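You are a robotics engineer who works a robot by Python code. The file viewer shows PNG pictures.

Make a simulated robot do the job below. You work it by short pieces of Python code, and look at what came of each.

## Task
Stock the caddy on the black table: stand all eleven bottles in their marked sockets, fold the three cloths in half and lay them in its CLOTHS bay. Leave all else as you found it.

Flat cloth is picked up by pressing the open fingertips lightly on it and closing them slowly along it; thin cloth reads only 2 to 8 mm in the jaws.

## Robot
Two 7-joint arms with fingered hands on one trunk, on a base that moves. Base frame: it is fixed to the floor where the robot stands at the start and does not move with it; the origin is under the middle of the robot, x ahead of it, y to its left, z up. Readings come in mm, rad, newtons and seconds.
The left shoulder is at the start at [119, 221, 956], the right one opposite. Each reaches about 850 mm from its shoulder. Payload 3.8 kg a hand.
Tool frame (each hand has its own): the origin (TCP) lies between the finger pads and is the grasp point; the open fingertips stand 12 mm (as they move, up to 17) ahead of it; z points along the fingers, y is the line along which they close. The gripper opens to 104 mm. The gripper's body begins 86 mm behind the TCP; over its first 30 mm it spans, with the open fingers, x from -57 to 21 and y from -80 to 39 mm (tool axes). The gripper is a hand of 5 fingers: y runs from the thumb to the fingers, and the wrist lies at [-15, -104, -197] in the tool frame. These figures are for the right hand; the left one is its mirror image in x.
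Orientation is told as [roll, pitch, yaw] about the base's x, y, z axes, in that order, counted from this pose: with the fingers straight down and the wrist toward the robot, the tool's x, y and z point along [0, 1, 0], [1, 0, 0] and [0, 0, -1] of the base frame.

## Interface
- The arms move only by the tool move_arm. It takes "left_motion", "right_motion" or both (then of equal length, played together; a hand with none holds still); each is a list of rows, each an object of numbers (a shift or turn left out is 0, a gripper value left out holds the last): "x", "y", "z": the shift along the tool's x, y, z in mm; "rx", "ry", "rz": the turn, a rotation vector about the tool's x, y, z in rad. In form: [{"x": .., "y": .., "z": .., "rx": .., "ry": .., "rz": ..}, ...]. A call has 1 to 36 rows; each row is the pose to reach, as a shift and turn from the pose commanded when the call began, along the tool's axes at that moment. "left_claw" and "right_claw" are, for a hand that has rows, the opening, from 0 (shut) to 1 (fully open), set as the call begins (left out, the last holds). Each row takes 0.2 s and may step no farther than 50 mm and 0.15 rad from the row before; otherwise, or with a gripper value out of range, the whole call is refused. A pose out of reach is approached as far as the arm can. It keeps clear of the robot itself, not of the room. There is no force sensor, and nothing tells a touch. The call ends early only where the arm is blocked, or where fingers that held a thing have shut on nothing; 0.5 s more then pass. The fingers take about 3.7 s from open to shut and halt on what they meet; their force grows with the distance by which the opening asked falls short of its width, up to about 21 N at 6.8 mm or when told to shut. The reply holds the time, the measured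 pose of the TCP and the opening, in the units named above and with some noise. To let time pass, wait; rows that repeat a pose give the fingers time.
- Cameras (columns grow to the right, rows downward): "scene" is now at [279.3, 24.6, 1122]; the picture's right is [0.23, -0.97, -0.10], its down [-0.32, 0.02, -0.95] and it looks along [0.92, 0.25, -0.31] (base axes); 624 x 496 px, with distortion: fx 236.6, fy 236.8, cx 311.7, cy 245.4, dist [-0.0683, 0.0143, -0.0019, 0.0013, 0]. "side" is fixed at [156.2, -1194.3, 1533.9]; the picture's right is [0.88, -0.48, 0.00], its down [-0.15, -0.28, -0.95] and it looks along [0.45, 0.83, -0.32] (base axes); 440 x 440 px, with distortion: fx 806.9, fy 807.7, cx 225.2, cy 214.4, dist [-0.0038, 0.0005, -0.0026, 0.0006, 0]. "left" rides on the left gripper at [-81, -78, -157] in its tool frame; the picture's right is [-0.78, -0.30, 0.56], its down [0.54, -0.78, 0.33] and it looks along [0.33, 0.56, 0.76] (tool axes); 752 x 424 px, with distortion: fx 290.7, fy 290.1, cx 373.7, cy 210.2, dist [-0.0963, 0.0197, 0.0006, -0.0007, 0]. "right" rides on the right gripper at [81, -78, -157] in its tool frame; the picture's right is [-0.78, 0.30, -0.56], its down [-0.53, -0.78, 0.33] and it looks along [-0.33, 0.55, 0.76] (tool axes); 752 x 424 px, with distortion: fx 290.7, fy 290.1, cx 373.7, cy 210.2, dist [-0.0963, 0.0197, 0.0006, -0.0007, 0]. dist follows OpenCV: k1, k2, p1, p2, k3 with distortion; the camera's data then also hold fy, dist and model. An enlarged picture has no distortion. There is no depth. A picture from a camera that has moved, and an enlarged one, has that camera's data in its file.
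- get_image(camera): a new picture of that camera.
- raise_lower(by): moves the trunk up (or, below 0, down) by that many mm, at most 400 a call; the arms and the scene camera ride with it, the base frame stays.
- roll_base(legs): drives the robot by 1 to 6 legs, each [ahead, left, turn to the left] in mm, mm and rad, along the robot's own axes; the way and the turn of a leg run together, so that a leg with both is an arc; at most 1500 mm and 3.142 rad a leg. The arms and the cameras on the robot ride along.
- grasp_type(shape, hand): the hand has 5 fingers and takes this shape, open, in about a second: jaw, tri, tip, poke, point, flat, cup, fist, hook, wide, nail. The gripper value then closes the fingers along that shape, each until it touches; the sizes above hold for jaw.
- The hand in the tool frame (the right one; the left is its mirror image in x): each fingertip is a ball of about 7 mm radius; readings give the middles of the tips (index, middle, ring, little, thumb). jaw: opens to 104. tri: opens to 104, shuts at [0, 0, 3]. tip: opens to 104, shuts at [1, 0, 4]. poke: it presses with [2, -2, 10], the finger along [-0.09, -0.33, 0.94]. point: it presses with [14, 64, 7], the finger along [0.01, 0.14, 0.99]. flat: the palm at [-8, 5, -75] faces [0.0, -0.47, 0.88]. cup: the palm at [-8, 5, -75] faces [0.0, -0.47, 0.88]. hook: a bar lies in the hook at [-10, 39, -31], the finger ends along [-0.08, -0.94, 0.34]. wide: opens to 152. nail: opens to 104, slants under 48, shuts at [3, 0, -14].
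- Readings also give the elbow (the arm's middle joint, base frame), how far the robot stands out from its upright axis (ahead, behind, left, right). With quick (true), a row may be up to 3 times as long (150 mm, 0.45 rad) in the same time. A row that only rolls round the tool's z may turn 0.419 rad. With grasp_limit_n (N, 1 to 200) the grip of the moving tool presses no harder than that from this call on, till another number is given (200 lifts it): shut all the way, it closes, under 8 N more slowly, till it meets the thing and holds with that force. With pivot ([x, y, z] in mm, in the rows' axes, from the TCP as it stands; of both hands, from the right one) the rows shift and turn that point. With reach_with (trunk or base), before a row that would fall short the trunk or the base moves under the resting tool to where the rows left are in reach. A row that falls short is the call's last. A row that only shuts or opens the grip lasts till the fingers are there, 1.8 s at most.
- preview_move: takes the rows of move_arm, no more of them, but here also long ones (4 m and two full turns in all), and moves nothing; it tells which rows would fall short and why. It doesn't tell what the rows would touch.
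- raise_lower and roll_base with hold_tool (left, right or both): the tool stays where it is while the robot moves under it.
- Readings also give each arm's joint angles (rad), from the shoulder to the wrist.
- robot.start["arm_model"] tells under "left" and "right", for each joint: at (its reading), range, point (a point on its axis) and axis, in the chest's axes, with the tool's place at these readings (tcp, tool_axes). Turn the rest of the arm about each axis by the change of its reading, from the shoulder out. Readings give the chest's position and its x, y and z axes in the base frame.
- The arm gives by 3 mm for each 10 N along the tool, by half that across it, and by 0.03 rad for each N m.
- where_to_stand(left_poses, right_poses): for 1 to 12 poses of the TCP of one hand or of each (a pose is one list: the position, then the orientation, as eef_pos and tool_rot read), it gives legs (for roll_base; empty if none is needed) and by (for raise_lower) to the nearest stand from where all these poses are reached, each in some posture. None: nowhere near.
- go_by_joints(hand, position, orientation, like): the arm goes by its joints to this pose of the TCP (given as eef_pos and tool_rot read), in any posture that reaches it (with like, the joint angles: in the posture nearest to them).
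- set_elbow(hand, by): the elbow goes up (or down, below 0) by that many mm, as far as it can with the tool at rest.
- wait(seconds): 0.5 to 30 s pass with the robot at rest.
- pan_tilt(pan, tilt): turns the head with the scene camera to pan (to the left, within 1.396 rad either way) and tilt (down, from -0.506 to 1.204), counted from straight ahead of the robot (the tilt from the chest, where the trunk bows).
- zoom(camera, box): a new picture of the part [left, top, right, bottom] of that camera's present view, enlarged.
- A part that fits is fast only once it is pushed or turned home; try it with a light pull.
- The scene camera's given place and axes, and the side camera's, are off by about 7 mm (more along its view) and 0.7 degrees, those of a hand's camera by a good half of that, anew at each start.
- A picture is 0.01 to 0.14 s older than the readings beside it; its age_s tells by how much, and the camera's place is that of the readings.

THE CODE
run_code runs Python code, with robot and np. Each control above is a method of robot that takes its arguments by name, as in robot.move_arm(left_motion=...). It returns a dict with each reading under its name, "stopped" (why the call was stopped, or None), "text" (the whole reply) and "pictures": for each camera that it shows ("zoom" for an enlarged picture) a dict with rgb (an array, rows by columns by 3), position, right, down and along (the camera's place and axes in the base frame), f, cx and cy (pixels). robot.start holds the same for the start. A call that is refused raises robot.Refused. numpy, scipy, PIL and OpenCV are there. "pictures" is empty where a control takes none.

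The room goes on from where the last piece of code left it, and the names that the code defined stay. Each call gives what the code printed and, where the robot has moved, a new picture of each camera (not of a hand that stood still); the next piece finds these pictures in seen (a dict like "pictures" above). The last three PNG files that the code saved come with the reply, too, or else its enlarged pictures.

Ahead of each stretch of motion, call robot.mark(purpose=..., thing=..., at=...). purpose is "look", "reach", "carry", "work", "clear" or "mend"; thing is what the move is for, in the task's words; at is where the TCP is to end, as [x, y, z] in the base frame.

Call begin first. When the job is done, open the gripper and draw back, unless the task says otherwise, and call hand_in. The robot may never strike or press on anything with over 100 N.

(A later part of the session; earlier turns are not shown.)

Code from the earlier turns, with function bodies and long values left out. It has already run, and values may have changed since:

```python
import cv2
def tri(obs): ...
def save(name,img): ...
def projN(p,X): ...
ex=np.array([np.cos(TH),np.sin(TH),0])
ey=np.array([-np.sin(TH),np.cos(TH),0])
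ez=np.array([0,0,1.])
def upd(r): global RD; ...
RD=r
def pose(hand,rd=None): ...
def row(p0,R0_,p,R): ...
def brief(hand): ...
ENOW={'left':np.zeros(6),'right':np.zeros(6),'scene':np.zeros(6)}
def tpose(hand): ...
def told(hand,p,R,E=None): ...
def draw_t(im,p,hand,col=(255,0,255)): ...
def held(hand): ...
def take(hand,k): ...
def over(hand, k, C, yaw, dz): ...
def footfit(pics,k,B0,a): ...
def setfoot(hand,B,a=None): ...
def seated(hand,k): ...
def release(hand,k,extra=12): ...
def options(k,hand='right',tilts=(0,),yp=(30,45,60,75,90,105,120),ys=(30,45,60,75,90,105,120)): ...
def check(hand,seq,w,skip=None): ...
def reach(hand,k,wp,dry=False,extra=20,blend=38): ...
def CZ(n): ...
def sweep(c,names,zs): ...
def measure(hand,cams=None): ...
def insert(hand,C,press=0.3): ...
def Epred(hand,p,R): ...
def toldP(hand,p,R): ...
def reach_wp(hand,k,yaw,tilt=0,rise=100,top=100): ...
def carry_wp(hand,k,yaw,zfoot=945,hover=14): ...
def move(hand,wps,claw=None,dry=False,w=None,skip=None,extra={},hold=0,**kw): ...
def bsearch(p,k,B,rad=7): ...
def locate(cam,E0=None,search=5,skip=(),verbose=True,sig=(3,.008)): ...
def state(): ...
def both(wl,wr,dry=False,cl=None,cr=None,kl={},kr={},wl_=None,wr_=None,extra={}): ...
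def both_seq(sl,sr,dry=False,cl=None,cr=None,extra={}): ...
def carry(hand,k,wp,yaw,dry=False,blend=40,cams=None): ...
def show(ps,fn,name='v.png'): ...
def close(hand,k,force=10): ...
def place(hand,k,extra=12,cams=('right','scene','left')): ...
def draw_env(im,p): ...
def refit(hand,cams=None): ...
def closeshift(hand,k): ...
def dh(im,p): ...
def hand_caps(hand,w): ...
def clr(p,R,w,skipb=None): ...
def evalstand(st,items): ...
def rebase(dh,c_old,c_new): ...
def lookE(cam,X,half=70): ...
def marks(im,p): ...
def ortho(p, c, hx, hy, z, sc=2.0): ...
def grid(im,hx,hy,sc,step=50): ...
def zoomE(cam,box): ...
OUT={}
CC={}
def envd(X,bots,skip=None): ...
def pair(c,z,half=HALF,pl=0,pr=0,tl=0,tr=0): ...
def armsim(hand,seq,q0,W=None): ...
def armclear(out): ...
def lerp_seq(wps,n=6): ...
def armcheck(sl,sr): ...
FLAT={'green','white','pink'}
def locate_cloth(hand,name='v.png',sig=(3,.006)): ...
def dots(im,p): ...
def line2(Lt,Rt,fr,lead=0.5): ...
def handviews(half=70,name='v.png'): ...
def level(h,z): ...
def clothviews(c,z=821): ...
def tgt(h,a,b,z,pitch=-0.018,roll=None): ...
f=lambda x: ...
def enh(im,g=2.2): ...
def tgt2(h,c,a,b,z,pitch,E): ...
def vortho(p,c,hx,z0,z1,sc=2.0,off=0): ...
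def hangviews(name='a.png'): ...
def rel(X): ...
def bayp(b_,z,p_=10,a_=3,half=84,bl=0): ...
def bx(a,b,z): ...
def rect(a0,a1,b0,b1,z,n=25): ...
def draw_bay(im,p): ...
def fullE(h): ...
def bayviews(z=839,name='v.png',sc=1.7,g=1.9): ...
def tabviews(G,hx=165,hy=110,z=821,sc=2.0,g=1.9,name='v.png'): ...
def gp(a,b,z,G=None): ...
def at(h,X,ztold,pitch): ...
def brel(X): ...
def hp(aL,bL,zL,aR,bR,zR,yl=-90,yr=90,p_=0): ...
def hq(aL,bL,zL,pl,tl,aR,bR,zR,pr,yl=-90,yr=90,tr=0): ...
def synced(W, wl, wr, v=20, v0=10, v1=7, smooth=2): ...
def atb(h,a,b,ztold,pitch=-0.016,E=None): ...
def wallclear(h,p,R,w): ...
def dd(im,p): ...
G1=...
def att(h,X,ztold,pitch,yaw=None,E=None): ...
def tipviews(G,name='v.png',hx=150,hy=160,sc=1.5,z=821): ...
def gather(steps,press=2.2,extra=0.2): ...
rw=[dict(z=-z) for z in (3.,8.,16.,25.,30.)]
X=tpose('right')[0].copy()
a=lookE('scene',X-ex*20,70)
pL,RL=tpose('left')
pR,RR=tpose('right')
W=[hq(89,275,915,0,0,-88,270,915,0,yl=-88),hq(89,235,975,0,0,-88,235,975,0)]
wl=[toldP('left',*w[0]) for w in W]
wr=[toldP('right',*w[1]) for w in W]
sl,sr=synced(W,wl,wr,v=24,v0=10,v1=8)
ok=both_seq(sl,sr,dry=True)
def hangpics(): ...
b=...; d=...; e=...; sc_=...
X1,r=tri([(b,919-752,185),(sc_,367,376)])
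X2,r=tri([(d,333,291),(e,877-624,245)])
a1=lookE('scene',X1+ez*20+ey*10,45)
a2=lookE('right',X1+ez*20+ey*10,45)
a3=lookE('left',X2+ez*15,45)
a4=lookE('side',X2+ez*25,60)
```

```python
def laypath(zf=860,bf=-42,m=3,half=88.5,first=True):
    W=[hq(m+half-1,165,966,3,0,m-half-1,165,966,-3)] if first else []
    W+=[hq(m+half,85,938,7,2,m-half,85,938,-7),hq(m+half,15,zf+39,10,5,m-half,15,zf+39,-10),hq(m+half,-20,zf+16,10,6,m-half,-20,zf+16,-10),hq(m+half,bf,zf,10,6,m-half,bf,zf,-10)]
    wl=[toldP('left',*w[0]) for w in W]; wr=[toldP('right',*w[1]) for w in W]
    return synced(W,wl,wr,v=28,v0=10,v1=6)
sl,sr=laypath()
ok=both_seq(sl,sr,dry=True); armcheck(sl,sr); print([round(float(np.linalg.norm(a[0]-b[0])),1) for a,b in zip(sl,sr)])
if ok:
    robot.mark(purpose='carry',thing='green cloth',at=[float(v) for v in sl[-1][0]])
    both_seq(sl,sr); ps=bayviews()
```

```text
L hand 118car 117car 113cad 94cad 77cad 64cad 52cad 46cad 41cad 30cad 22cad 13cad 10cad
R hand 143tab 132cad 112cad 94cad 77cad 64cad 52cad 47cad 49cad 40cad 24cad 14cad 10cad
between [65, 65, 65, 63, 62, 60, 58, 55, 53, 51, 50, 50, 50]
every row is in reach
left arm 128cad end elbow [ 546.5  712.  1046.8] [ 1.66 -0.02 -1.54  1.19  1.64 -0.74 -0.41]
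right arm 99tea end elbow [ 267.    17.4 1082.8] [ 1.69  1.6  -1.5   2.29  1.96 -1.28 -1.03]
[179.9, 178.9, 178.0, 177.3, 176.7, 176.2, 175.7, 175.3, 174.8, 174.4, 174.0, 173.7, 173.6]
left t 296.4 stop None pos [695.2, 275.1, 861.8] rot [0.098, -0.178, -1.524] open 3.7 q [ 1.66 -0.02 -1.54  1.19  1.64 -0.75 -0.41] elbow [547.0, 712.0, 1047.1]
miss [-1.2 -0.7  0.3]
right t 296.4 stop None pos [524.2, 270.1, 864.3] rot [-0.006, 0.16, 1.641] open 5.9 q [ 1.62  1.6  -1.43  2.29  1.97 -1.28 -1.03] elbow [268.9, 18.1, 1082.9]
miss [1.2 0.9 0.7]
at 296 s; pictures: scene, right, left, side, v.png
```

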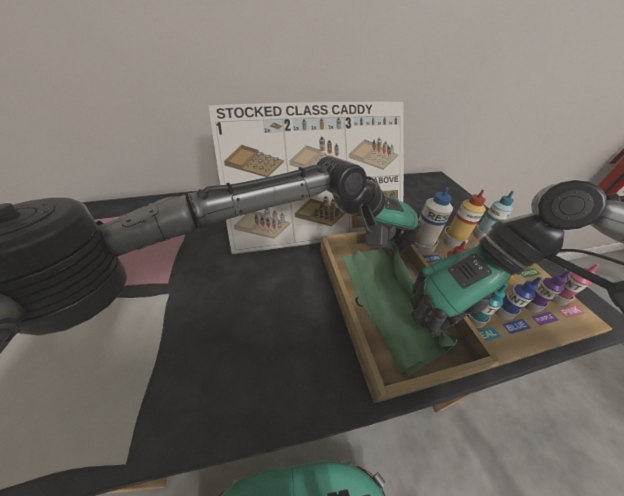

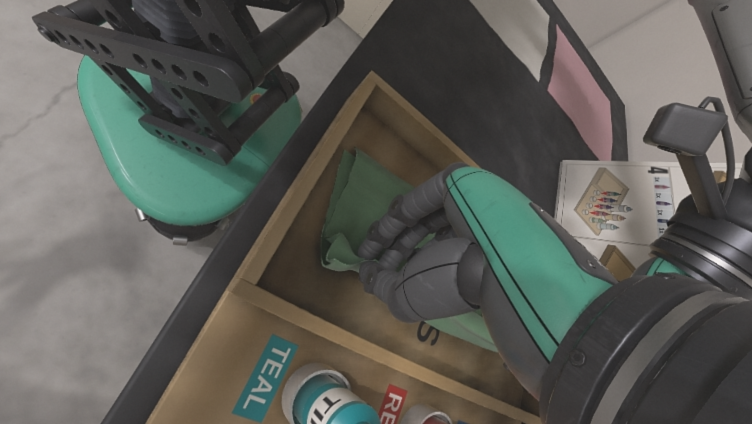

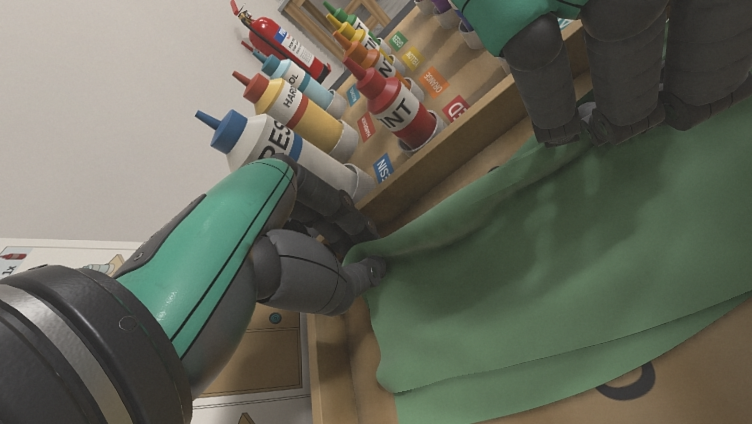

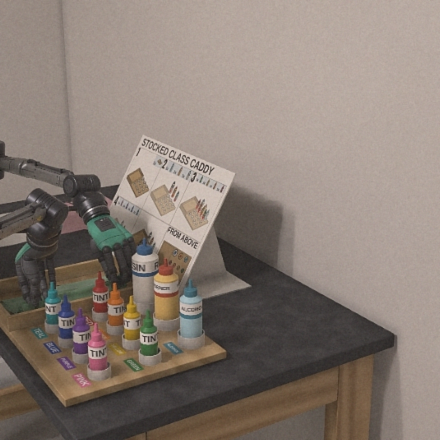

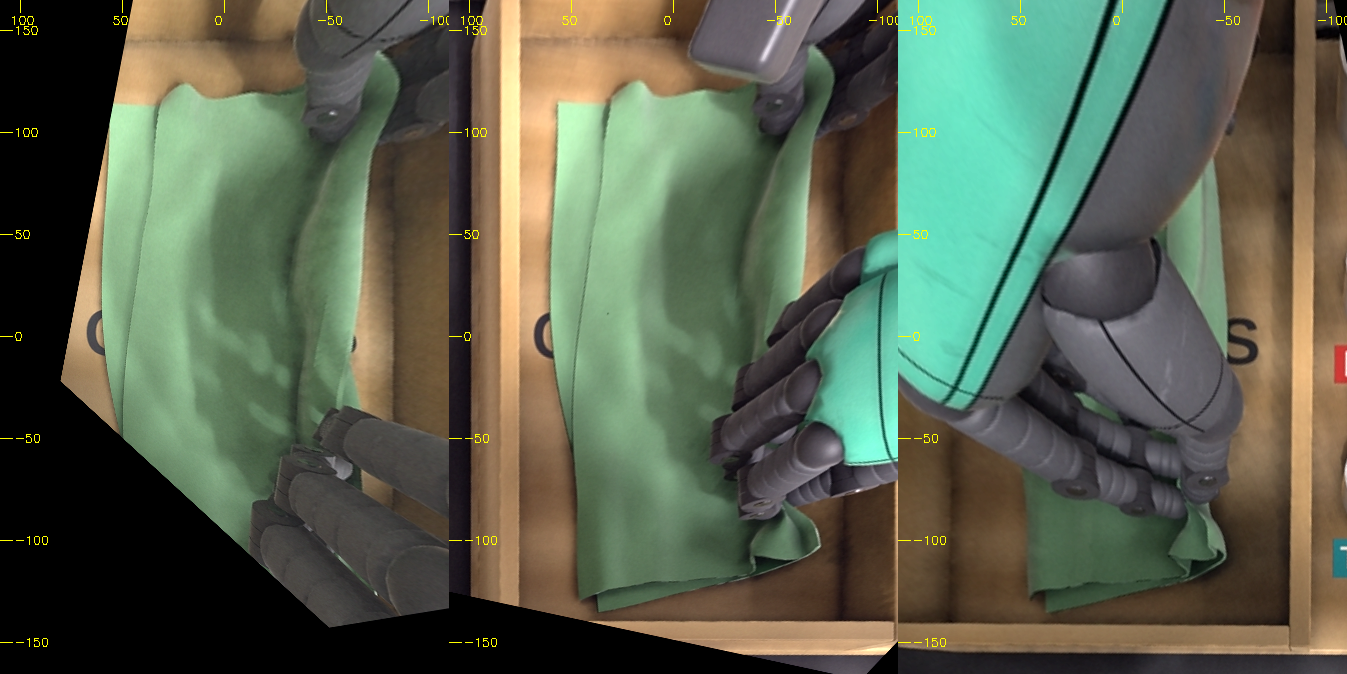

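```python
def letgo(zf=860,bf=-42,m=3,half=88.5,w=18):
    Wp=[(0,0),(0,0),(-3,4),(-10,14),(-14,28),(-10,45),(0,60)]
    sl=[];sr=[]
    for db,dz in Wp:
        k=min(1,dz/28); Lp,Rp=hq(m+half,bf+db,zf+dz,10+4*k,6,m-half,bf+db,zf+dz,-10-2*k); sl.append(toldP('left',*Lp)); sr.append(toldP('right',*Rp))
    return sl,sr
sl,sr=letgo(); ok=both_seq(sl,sr,dry=True,cl=18/104,cr=18/104)
if ok:
    robot.mark(purpose='clear',thing='green cloth',at=[float(v) for v in sl[-1][0]])
    both_seq(sl,sr,cl=20/104,cr=20/104); ps=bayviews(); handviews(90,'a.png')
```

```text
L hand 8cad 8cad 10cad 9cad 12res 14res 21res
R hand 8cad 8cad 10cad 9cad 12cad 24cad 42cad
between [50, 50, 50, 50, 50, 51, 51]
every row is in reach
left t 298.3 stop None pos [696.4, 276.3, 921.7] rot [0.11, -0.25, -1.525] open 19.2 q [ 1.72  0.03 -1.47  1.26  1.67 -0.76 -0.38] elbow [549.9, 727.0, 1067.0]
miss [-0.   0.5  0.2]
right t 298.3 stop None pos [522.9, 269.5, 923.3] rot [-0.005, 0.197, 1.643] open 20.8 q [ 1.71  1.57 -1.31  2.29  2.05 -1.44 -0.94] elbow [275.9, 17.9, 1087.9]
miss [-0.1  0.3 -0.3]
at 298 s; pictures: scene, right, left, side, v.png, a.png
```

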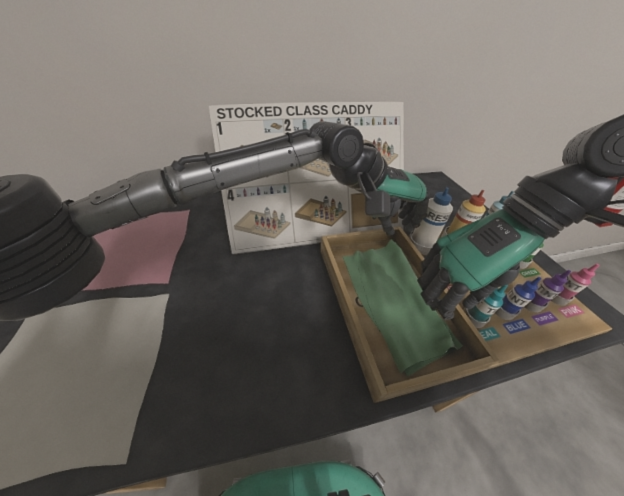

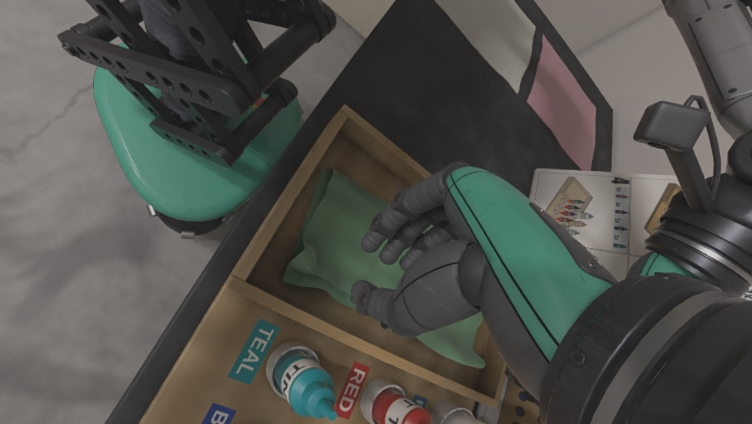

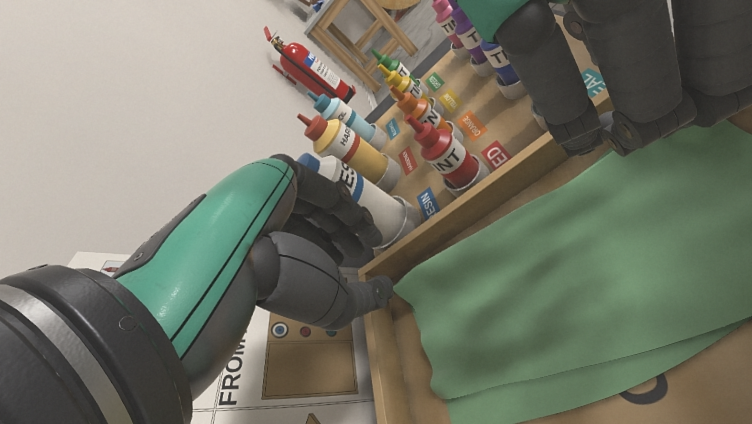

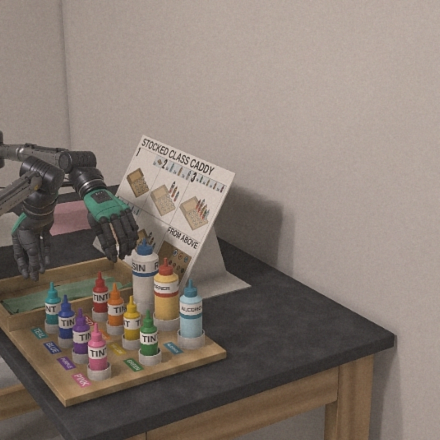

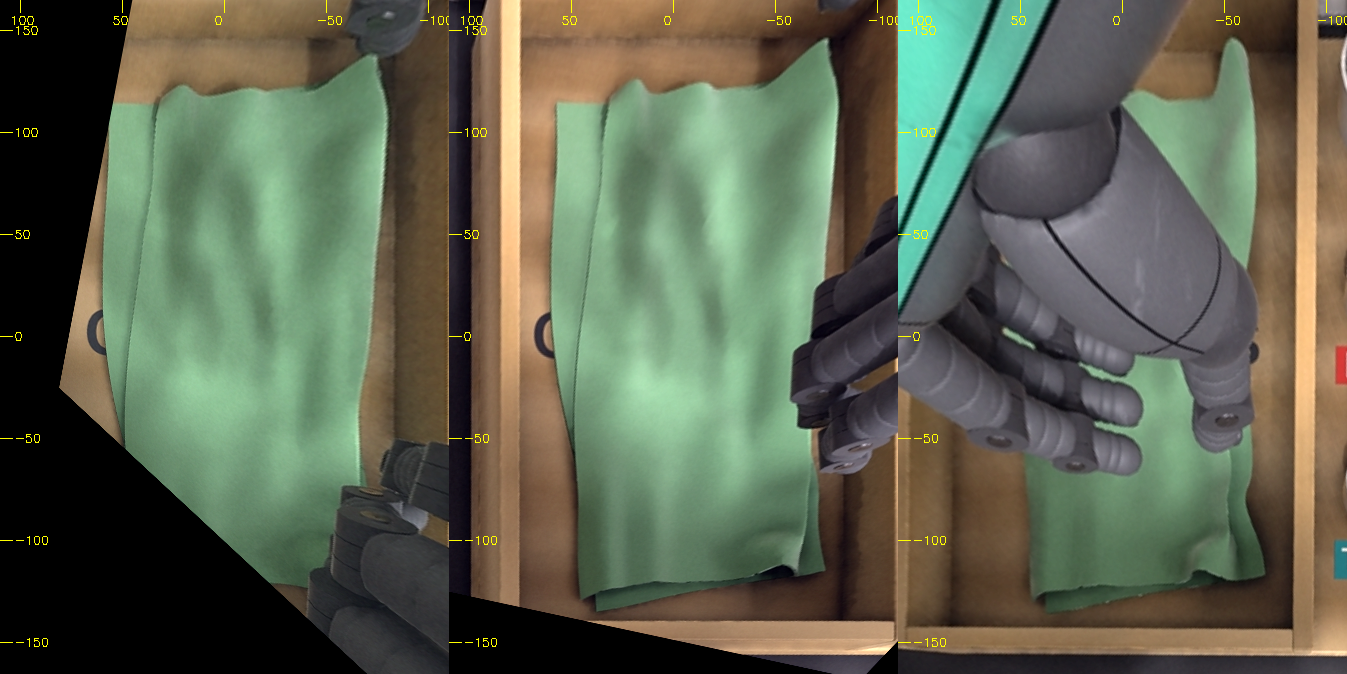

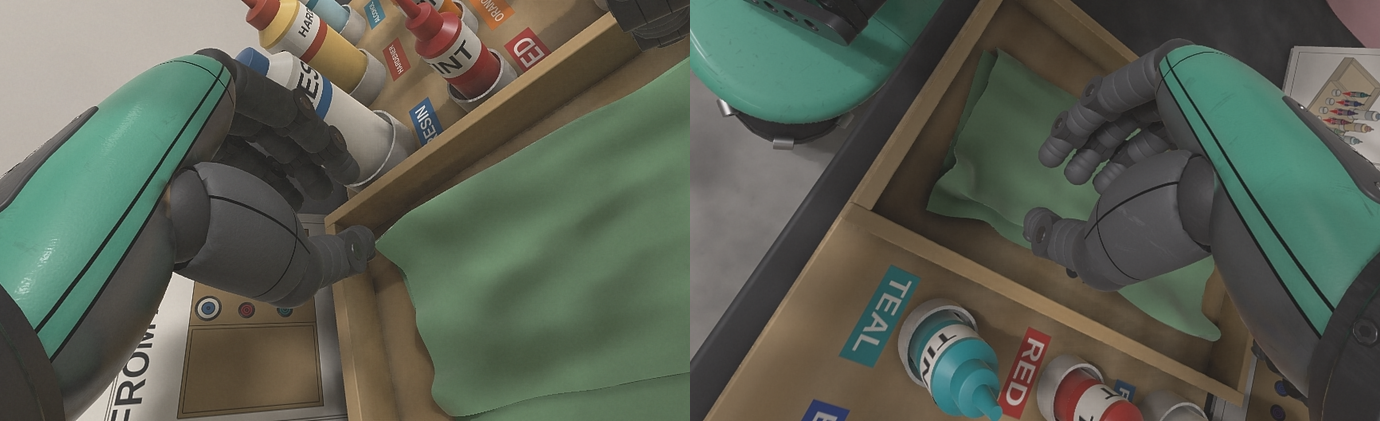

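```python
GW=np.array([CC['white'][0],CC['white'][1],0.])
def cline(n,G,aa):
    O=OUT[n]-G; a=O@ex; b=O@ey; out=[]
    for a0 in aa:
        m=np.abs(a-a0)<14; out.append((a0,round(float(b[m&(b>0)].mean()),1),round(float(b[m&(b<0)].mean()),1)))
    m=np.abs(b)<20; return out,(round(float(a[m&(a>0)].mean()),1),round(float(a[m&(a<0)].mean()),1))
print(cline('white',GW,(-105,-88,-40,0,40,88,105)))
pc=lookE('scene',GW+ez*822,175); pr_=lookE('right',GW+ez*822,200)
ims=[]
for p in (pc,pr_):
    p=dict(p); im=np.ascontiguousarray(p['rgb']).copy()
    for u in projN(p,OUT['white']): cv2.circle(im,(int(u[0]),int(u[1])),1,(255,0,0),-1)
    p['rgb']=im; ims.append(grid(enh(ortho(p,GW,160,160,821,2.0),2.5),160,160,2.0))
save('v.png',np.hstack(ims)); print(brel(GW))
```

```text
([(-105, 128.7, -119.1), (-88, 127.7, -119.8), (-40, 126.9, -125.0), (0, 125.2, -128.8), (40, 121.6, -128.4), (88, 120.9, -125.2), (105, 122.1, -125.2)], (129.7, -124.3))
[-22.9 533.7   0. ]
at 298 s; pictures: v.png
```

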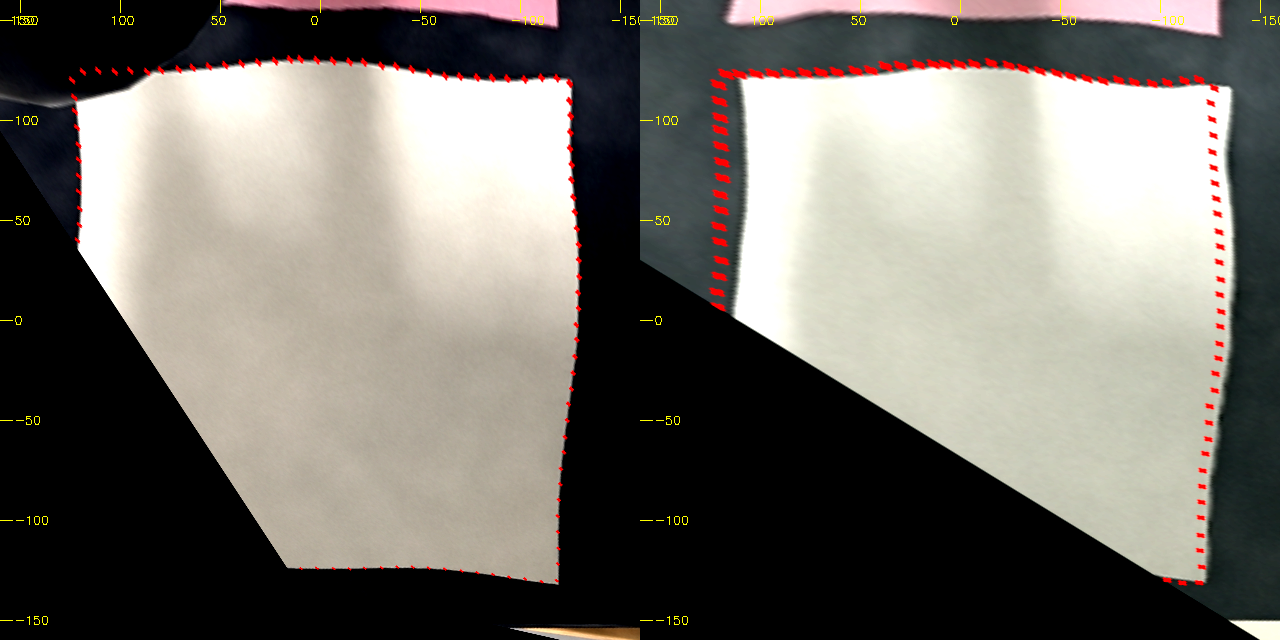

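```python
Lh=att('left',gp(92,-2,0,GW),853,-0.013); Rh=att('right',gp(-86,4,0,GW),858,-0.014)
W=[hq(88,40,945,8,4,-88,40,945,-7),hq(80,250,945,2,0,-98,250,945,-2),hq(71,460,905,0,0,-107,465,908,0)]
wl=[toldP('left',*w[0]) for w in W]+[Lh]; wr=[toldP('right',*w[1]) for w in W]+[Rh]
sl,sr=synced(W,wl,wr,v=44,v0=14,v1=10)
ok=both_seq(sl,sr,dry=True,cl=46/104,cr=46/104); armcheck(sl,sr); print(len(sl),ok)
```

```text
L hand 29res 48res 64cad 63cad 69cad 72cad 93cad 112car 110tab 104tab 95tab 83tab 70tab 47tab 27tab 20tab
R hand 46tea 67tea 64cad 63cad 68cad 71cad 93cad 112tab 109tab 104tab 96tab 85tab 73tab 50tab 31tab 23tab
between [50, 52, 54, 56, 59, 62, 64, 66, 66, 65, 63, 61, 60, 60, 60, 60]
every row is in reach
left arm 169tab end elbow [ 328.7 1037.4 1071.7] [ 1.55  1.44 -1.41  1.77  2.15 -1.27 -1.27]
right arm 88tea end elbow [ 525.1  415.2 1074.9] [ 1.77 -0.28 -1.64  1.53  1.43 -0.86  0.2 ]
16 True
at 298 s; pictures: scene, side
```

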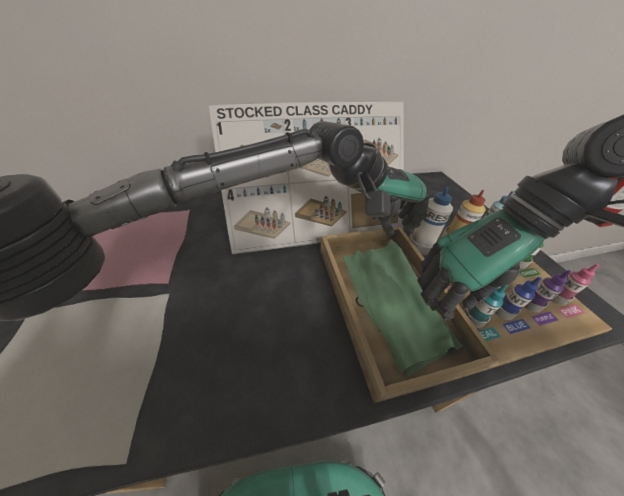

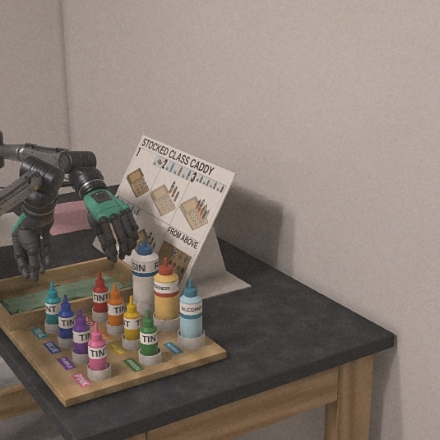

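```python
robot.mark(purpose='reach',thing='white cloth',at=[float(v) for v in Lh[0]])
both_seq(sl,sr,cl=47/104,cr=47/104); print(FLAT)
ql=locate_cloth('left'); qr=locate_cloth('right')
def dots_(im,p):
    for n in FLAT:
        X=OUT[n]; X=X[(X-p['position'])@p['along']>30]
        for u in projN(p,X):
            if abs(u[0])<3000 and abs(u[1])<3000: cv2.circle(im,(int(round(u[0])),int(round(u[1]))),1,(255,0,0),-1)
    draw_t(im,p,'left'); draw_t(im,p,'right')
show([ql,qr],dots_,'a.png')
for h in('left','right'): v=tpose(h)[0]-GW; print(h,f([v@ex,v@ey,v[2]]))
```

```text
left t 302.6 stop None pos [640.4, 844.9, 854.3] rot [-0.007, -0.009, -1.511] open 45.0 q [ 1.49  1.43 -1.33  1.76  2.14 -1.29 -1.26] elbow [332.0, 1035.9, 1068.0]
miss [ 2.8 -0.5  1.3]
right t 302.6 stop None pos [459.8, 846.3, 855.5] rot [-0.007, -0.01, 1.642] open 47.1 q [ 1.71 -0.28 -1.6   1.53  1.37 -0.91  0.19] elbow [525.0, 415.1, 1058.9]
miss [ 0.4 -0.4 -2.5]
{'pink', 'white'}
left E [ 1.8  0.1 -1.7] [0.012 0.003 0.003] from [ 1.3  0.1 -0.9] n 55 1.61
right E [ 7.1 -6.7 -3.5] [-0.014 -0.001 -0.005] from [ 1.4 -6.4 -3. ] n 37 1.81
left [ 95.2  -2.7 852.6]
right [-80.1   2.9 852. ]
at 303 s; pictures: scene, right, left, side, a.png
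```

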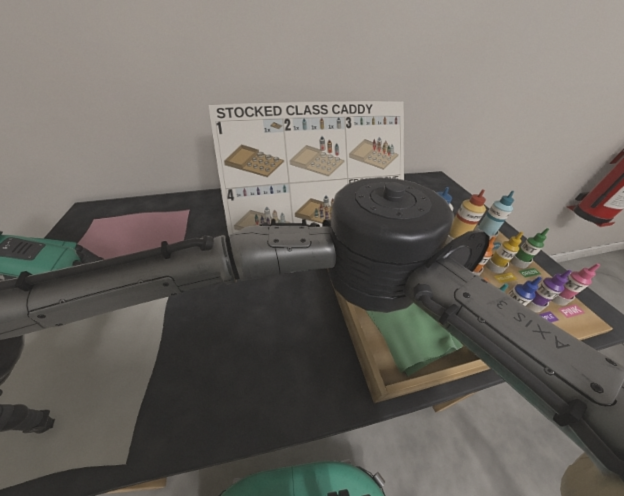

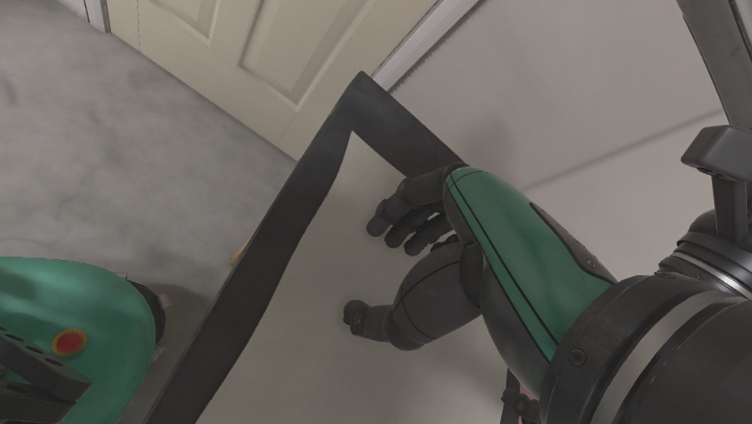

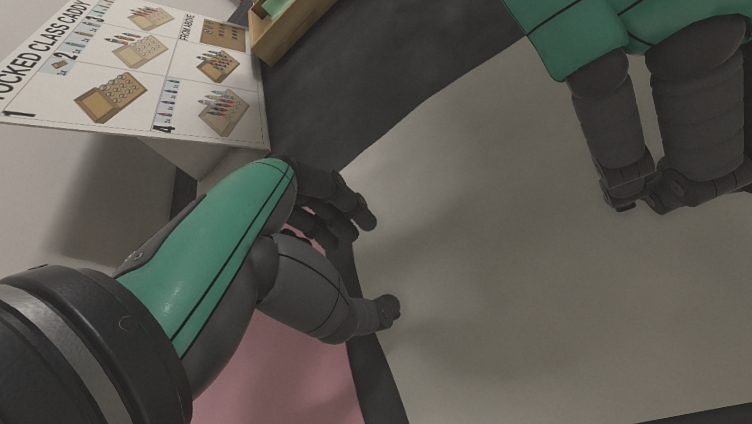

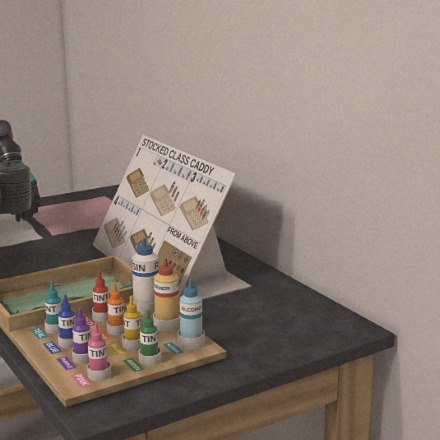

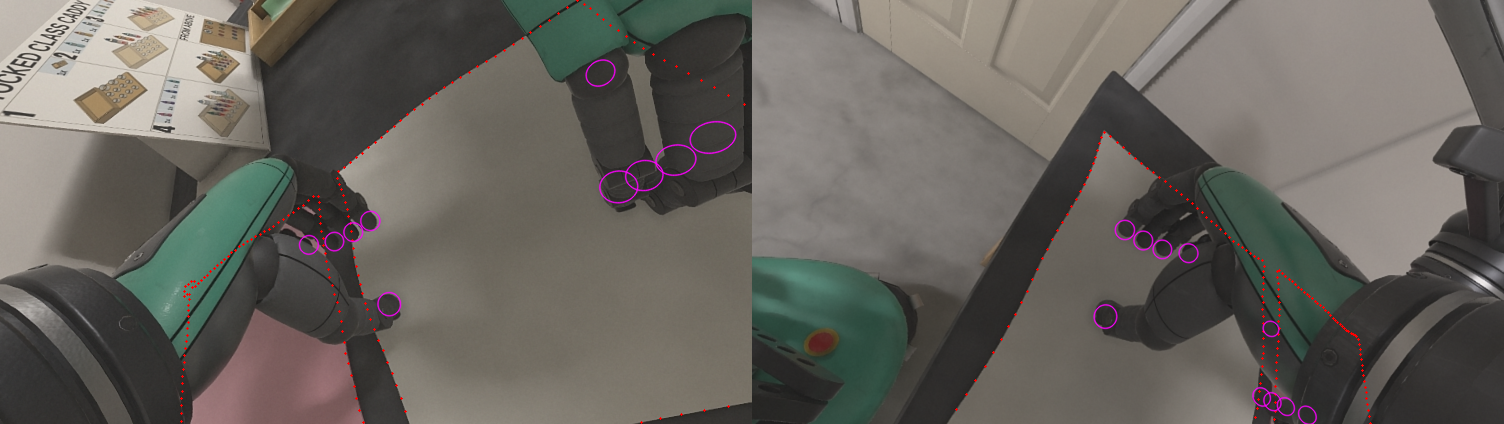

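```python
Es={k:v.copy() for k,v in ENOW.items()}
CMD={'left':Lh,'right':Rh}
def go2(sl,sr,**kw):
    # rows counted from the commanded pose
    rl_=[row(*CMD['left'],p,R) for p,R in sl]; rr_=[row(*CMD['right'],p,R) for p,R in sr]
    upd(robot.move_arm(left_motion=rl_,right_motion=rr_,**kw))
    for h,sq in(('left',sl),('right',sr)):
        CMD[h]=pose(h) if RD['stopped'] else sq[-1]; print(h,RD['time_s'],RD['stopped'],RD[h+'_eef_pos'],RD[h+'_tool_rot'],'open',RD[h+'_opening'],'miss',f(pose(h)[0]-sq[-1][0]))
Lt=att('left',gp(93,-2,0,GW),827.5,-0.018,E=Es['left']); Rt=att('right',gp(-87,4,0,GW),833.2,-0.009,E=Es['right'])
sl,sr=line2(Lt,Rt,[0.35,0.68,0.9,1.0],lead=0.68)
go2(sl,sr); print(RD['left_fingertips'],RD['right_fingertips']); ps=tipviews(GW)
```

```text
left 303.9 None [640.4, 844.6, 830.4] [0.0, -0.017, -1.511] open 45.3 miss [ 2.3 -0.9  2.9]
right 303.9 None [453.9, 847.0, 835.6] [-0.005, -0.012, 1.641] open 47.4 miss [1.  0.1 2.4]
[[-5.8, 30.9, 4.3], [10.6, 30.9, 4.0], [26.8, 30.9, 0.5], [41.8, 33.1, -11.4], [0.2, -30.8, 2.5]] [[5.9, 29.8, 4.0], [-10.9, 30.0, 3.0], [-27.3, 30.8, -0.1], [-43.0, 32.9, -12.0], [-0.9, -32.6, 2.9]]
at 304 s; pictures: scene, right, left, side, v.png
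```

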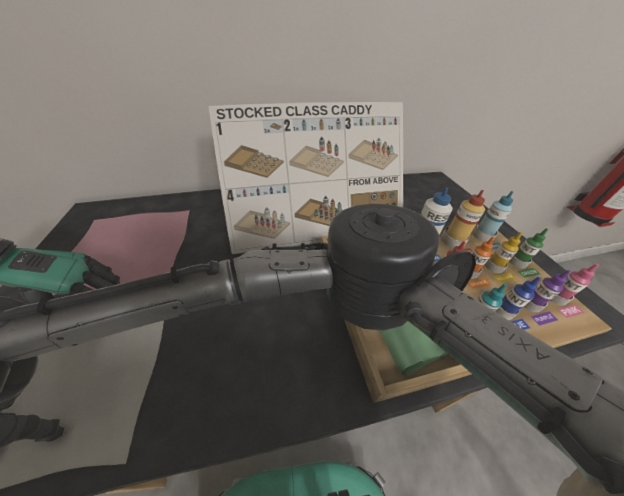

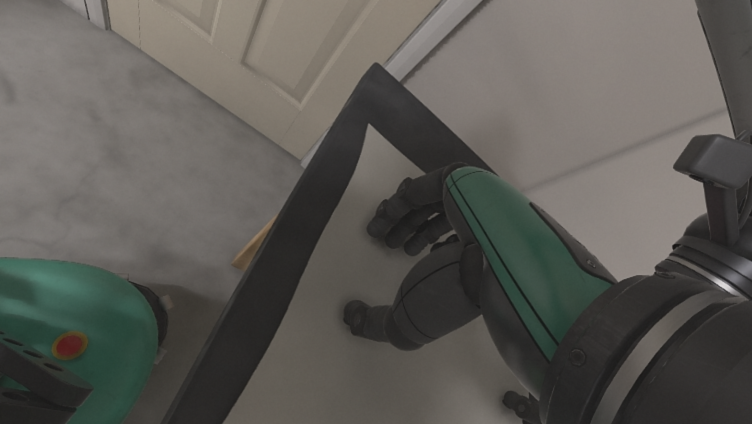

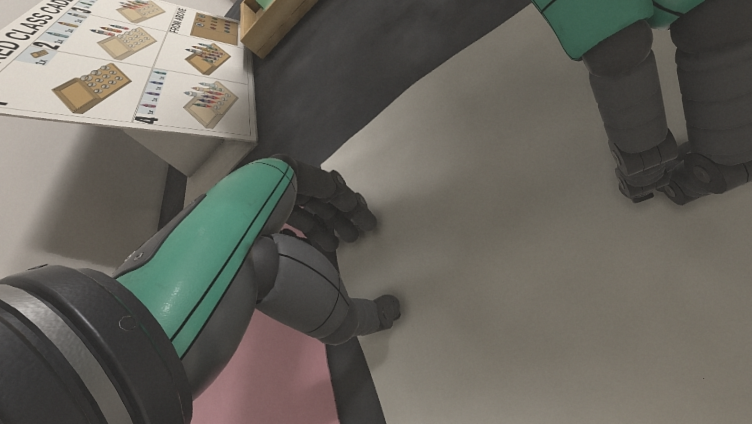

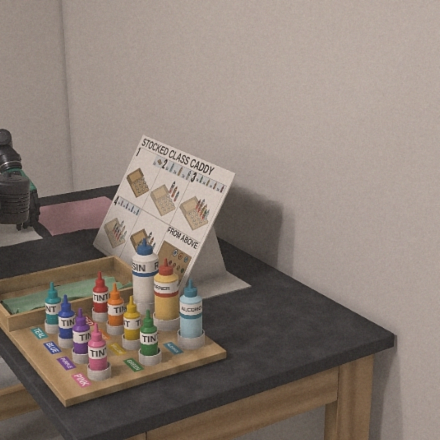

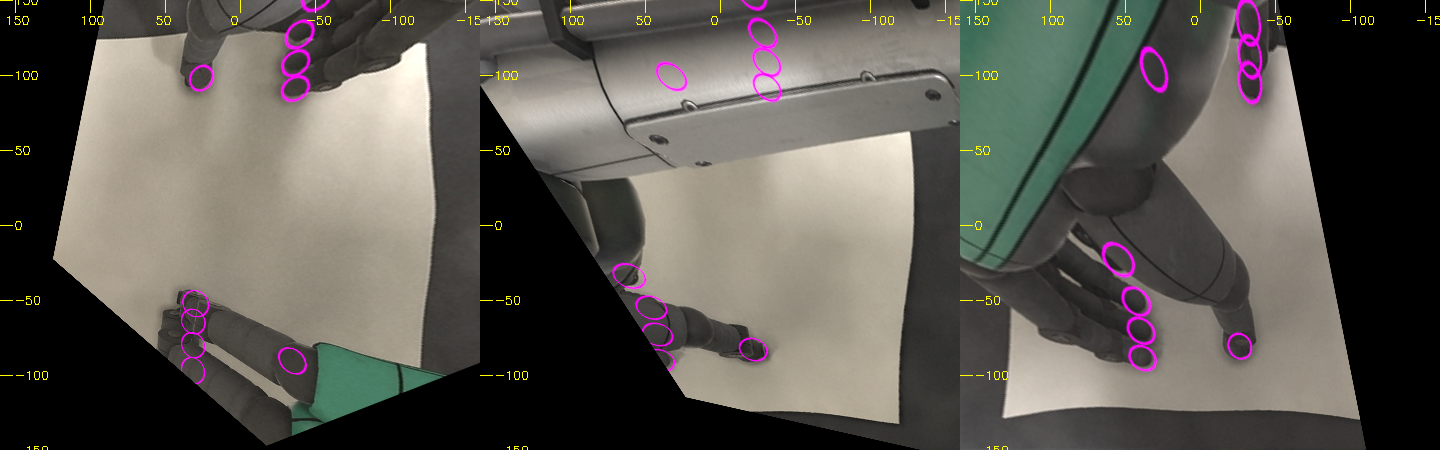

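```python
robot.mark(purpose='work',thing='white cloth',at=[float(v) for v in Lt[0]])
FLAT.discard('white')
go2([Lt]*4,[Rt]*4,left_claw=24/104,right_claw=24/104); print(RD['left_fingertips'],RD['right_fingertips'])
handviews(50,'a.png'); ps=tipviews(GW)
```

```text
left 305.6 stopped in row 1 (right hand): the held thing left the tool; the commanded pose is now the measured one [640.7, 845.7, 830.1] [0.0, -0.016, -1.511] open 16.1 miss [2.6 0.2 2.6]
right 305.6 stopped in row 1 (right hand): the held thing left the tool; the commanded pose is now the measured one [453.1, 849.0, 834.9] [0.0, -0.021, 1.637] open 18.3 miss [0.2 2.1 1.7]
[[-6.5, 7.9, 1.5], [10.5, 12.5, 3.5], [27.3, 10.3, -0.3], [43.1, 11.7, -12.0], [-2.2, -6.9, -1.3]] [[4.7, 10.3, 1.1], [-11.3, 14.8, 3.4], [-26.3, 14.0, 0.1], [-43.6, 15.5, -12.1], [1.0, -4.4, -0.9]]
at 307 s; pictures: scene, right, left, side, a.png, v.png
```

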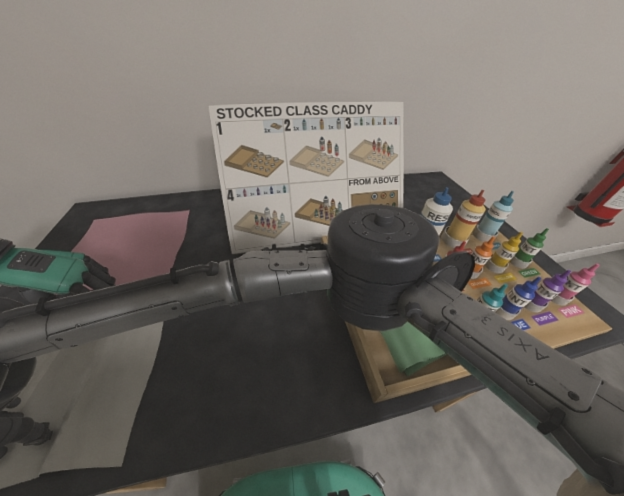

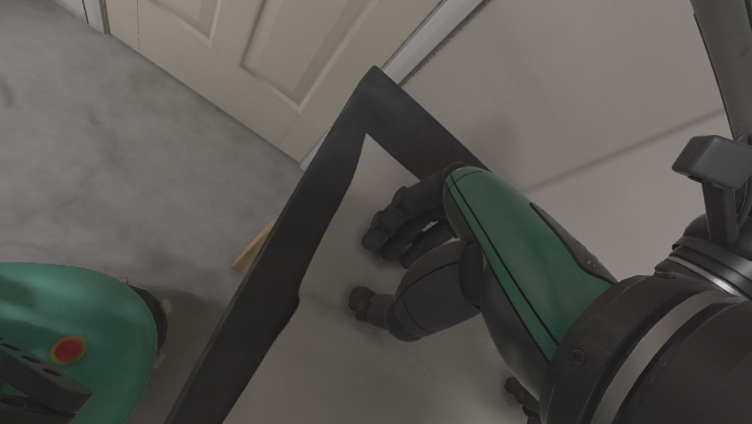

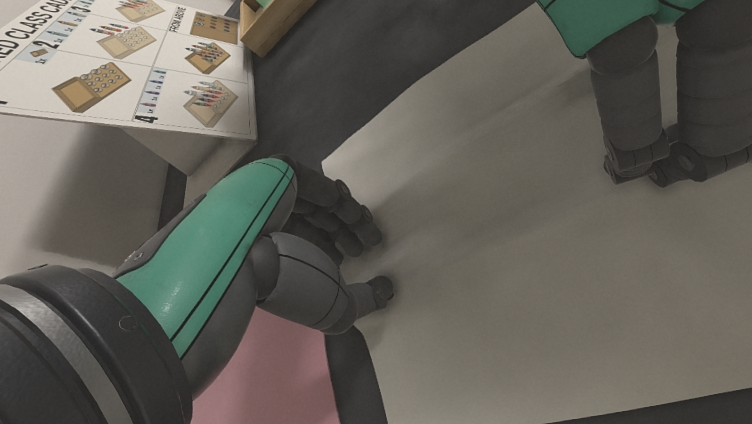

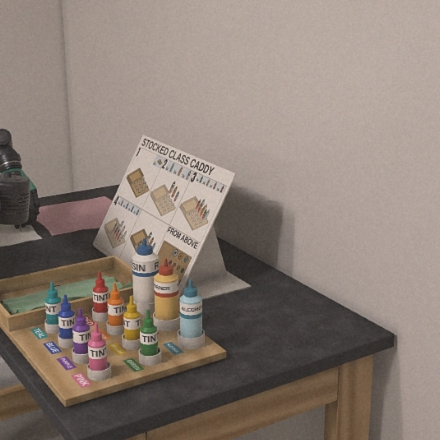

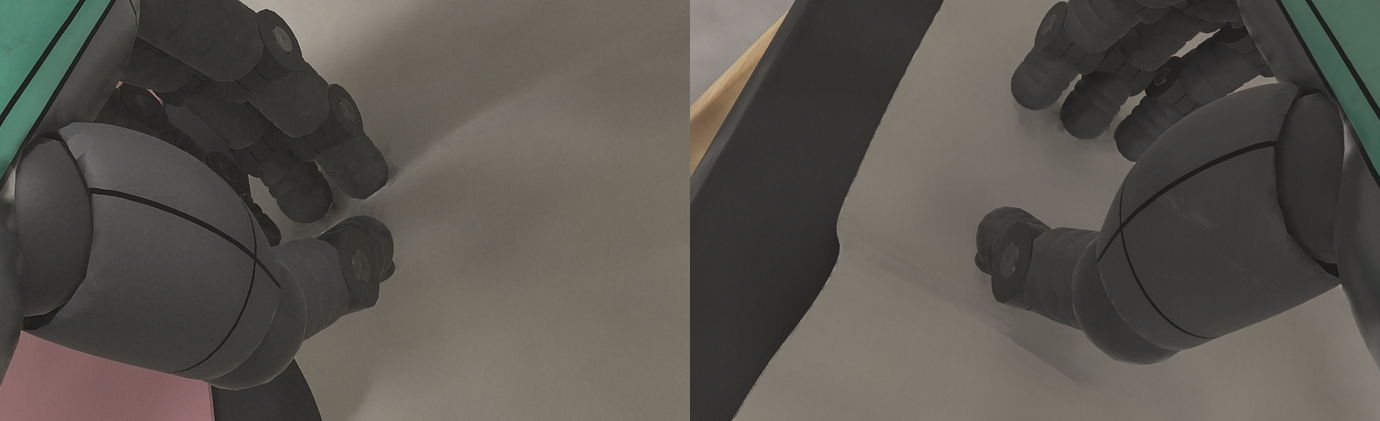

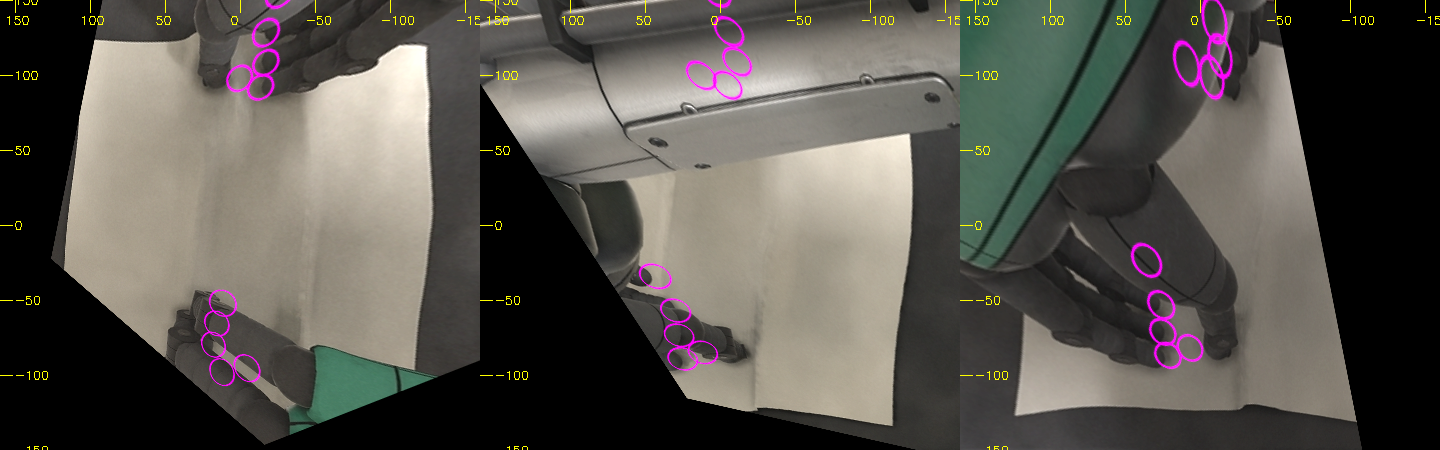

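```python
Lh=att('left',gp(93,-3,0,GW),843,-0.018,E=Es['left']); Rh=att('right',gp(-87,2,0,GW),848,-0.009,E=Es['right'])
sl,sr=line2(Lh,Rh,[0.6,0.95,1,1],lead=1.0)
robot.mark(purpose='mend',thing='white cloth',at=[float(v) for v in Lh[0]])
go2(sl,sr,left_claw=47/104,right_claw=47/104); ps=tipviews(GW)
pics=[lookE(h,tpose(h)[0]-ez*15,65) for h in('left','right')]
save('a.png',np.hstack([enh(q_['rgb'],3.0)[:,20:730] for q_ in pics]))
```

```text
left 307.9 None [638.2, 845.3, 843.5] [0.0, -0.016, -1.51] open 47.1 miss [-0.   0.8  0.5]
right 307.9 None [453.6, 845.2, 848.3] [0.0, -0.009, 1.639] open 47.4 miss [0.6 0.3 0.3]
at 308 s; pictures: scene, right, left, side, v.png, a.png
```

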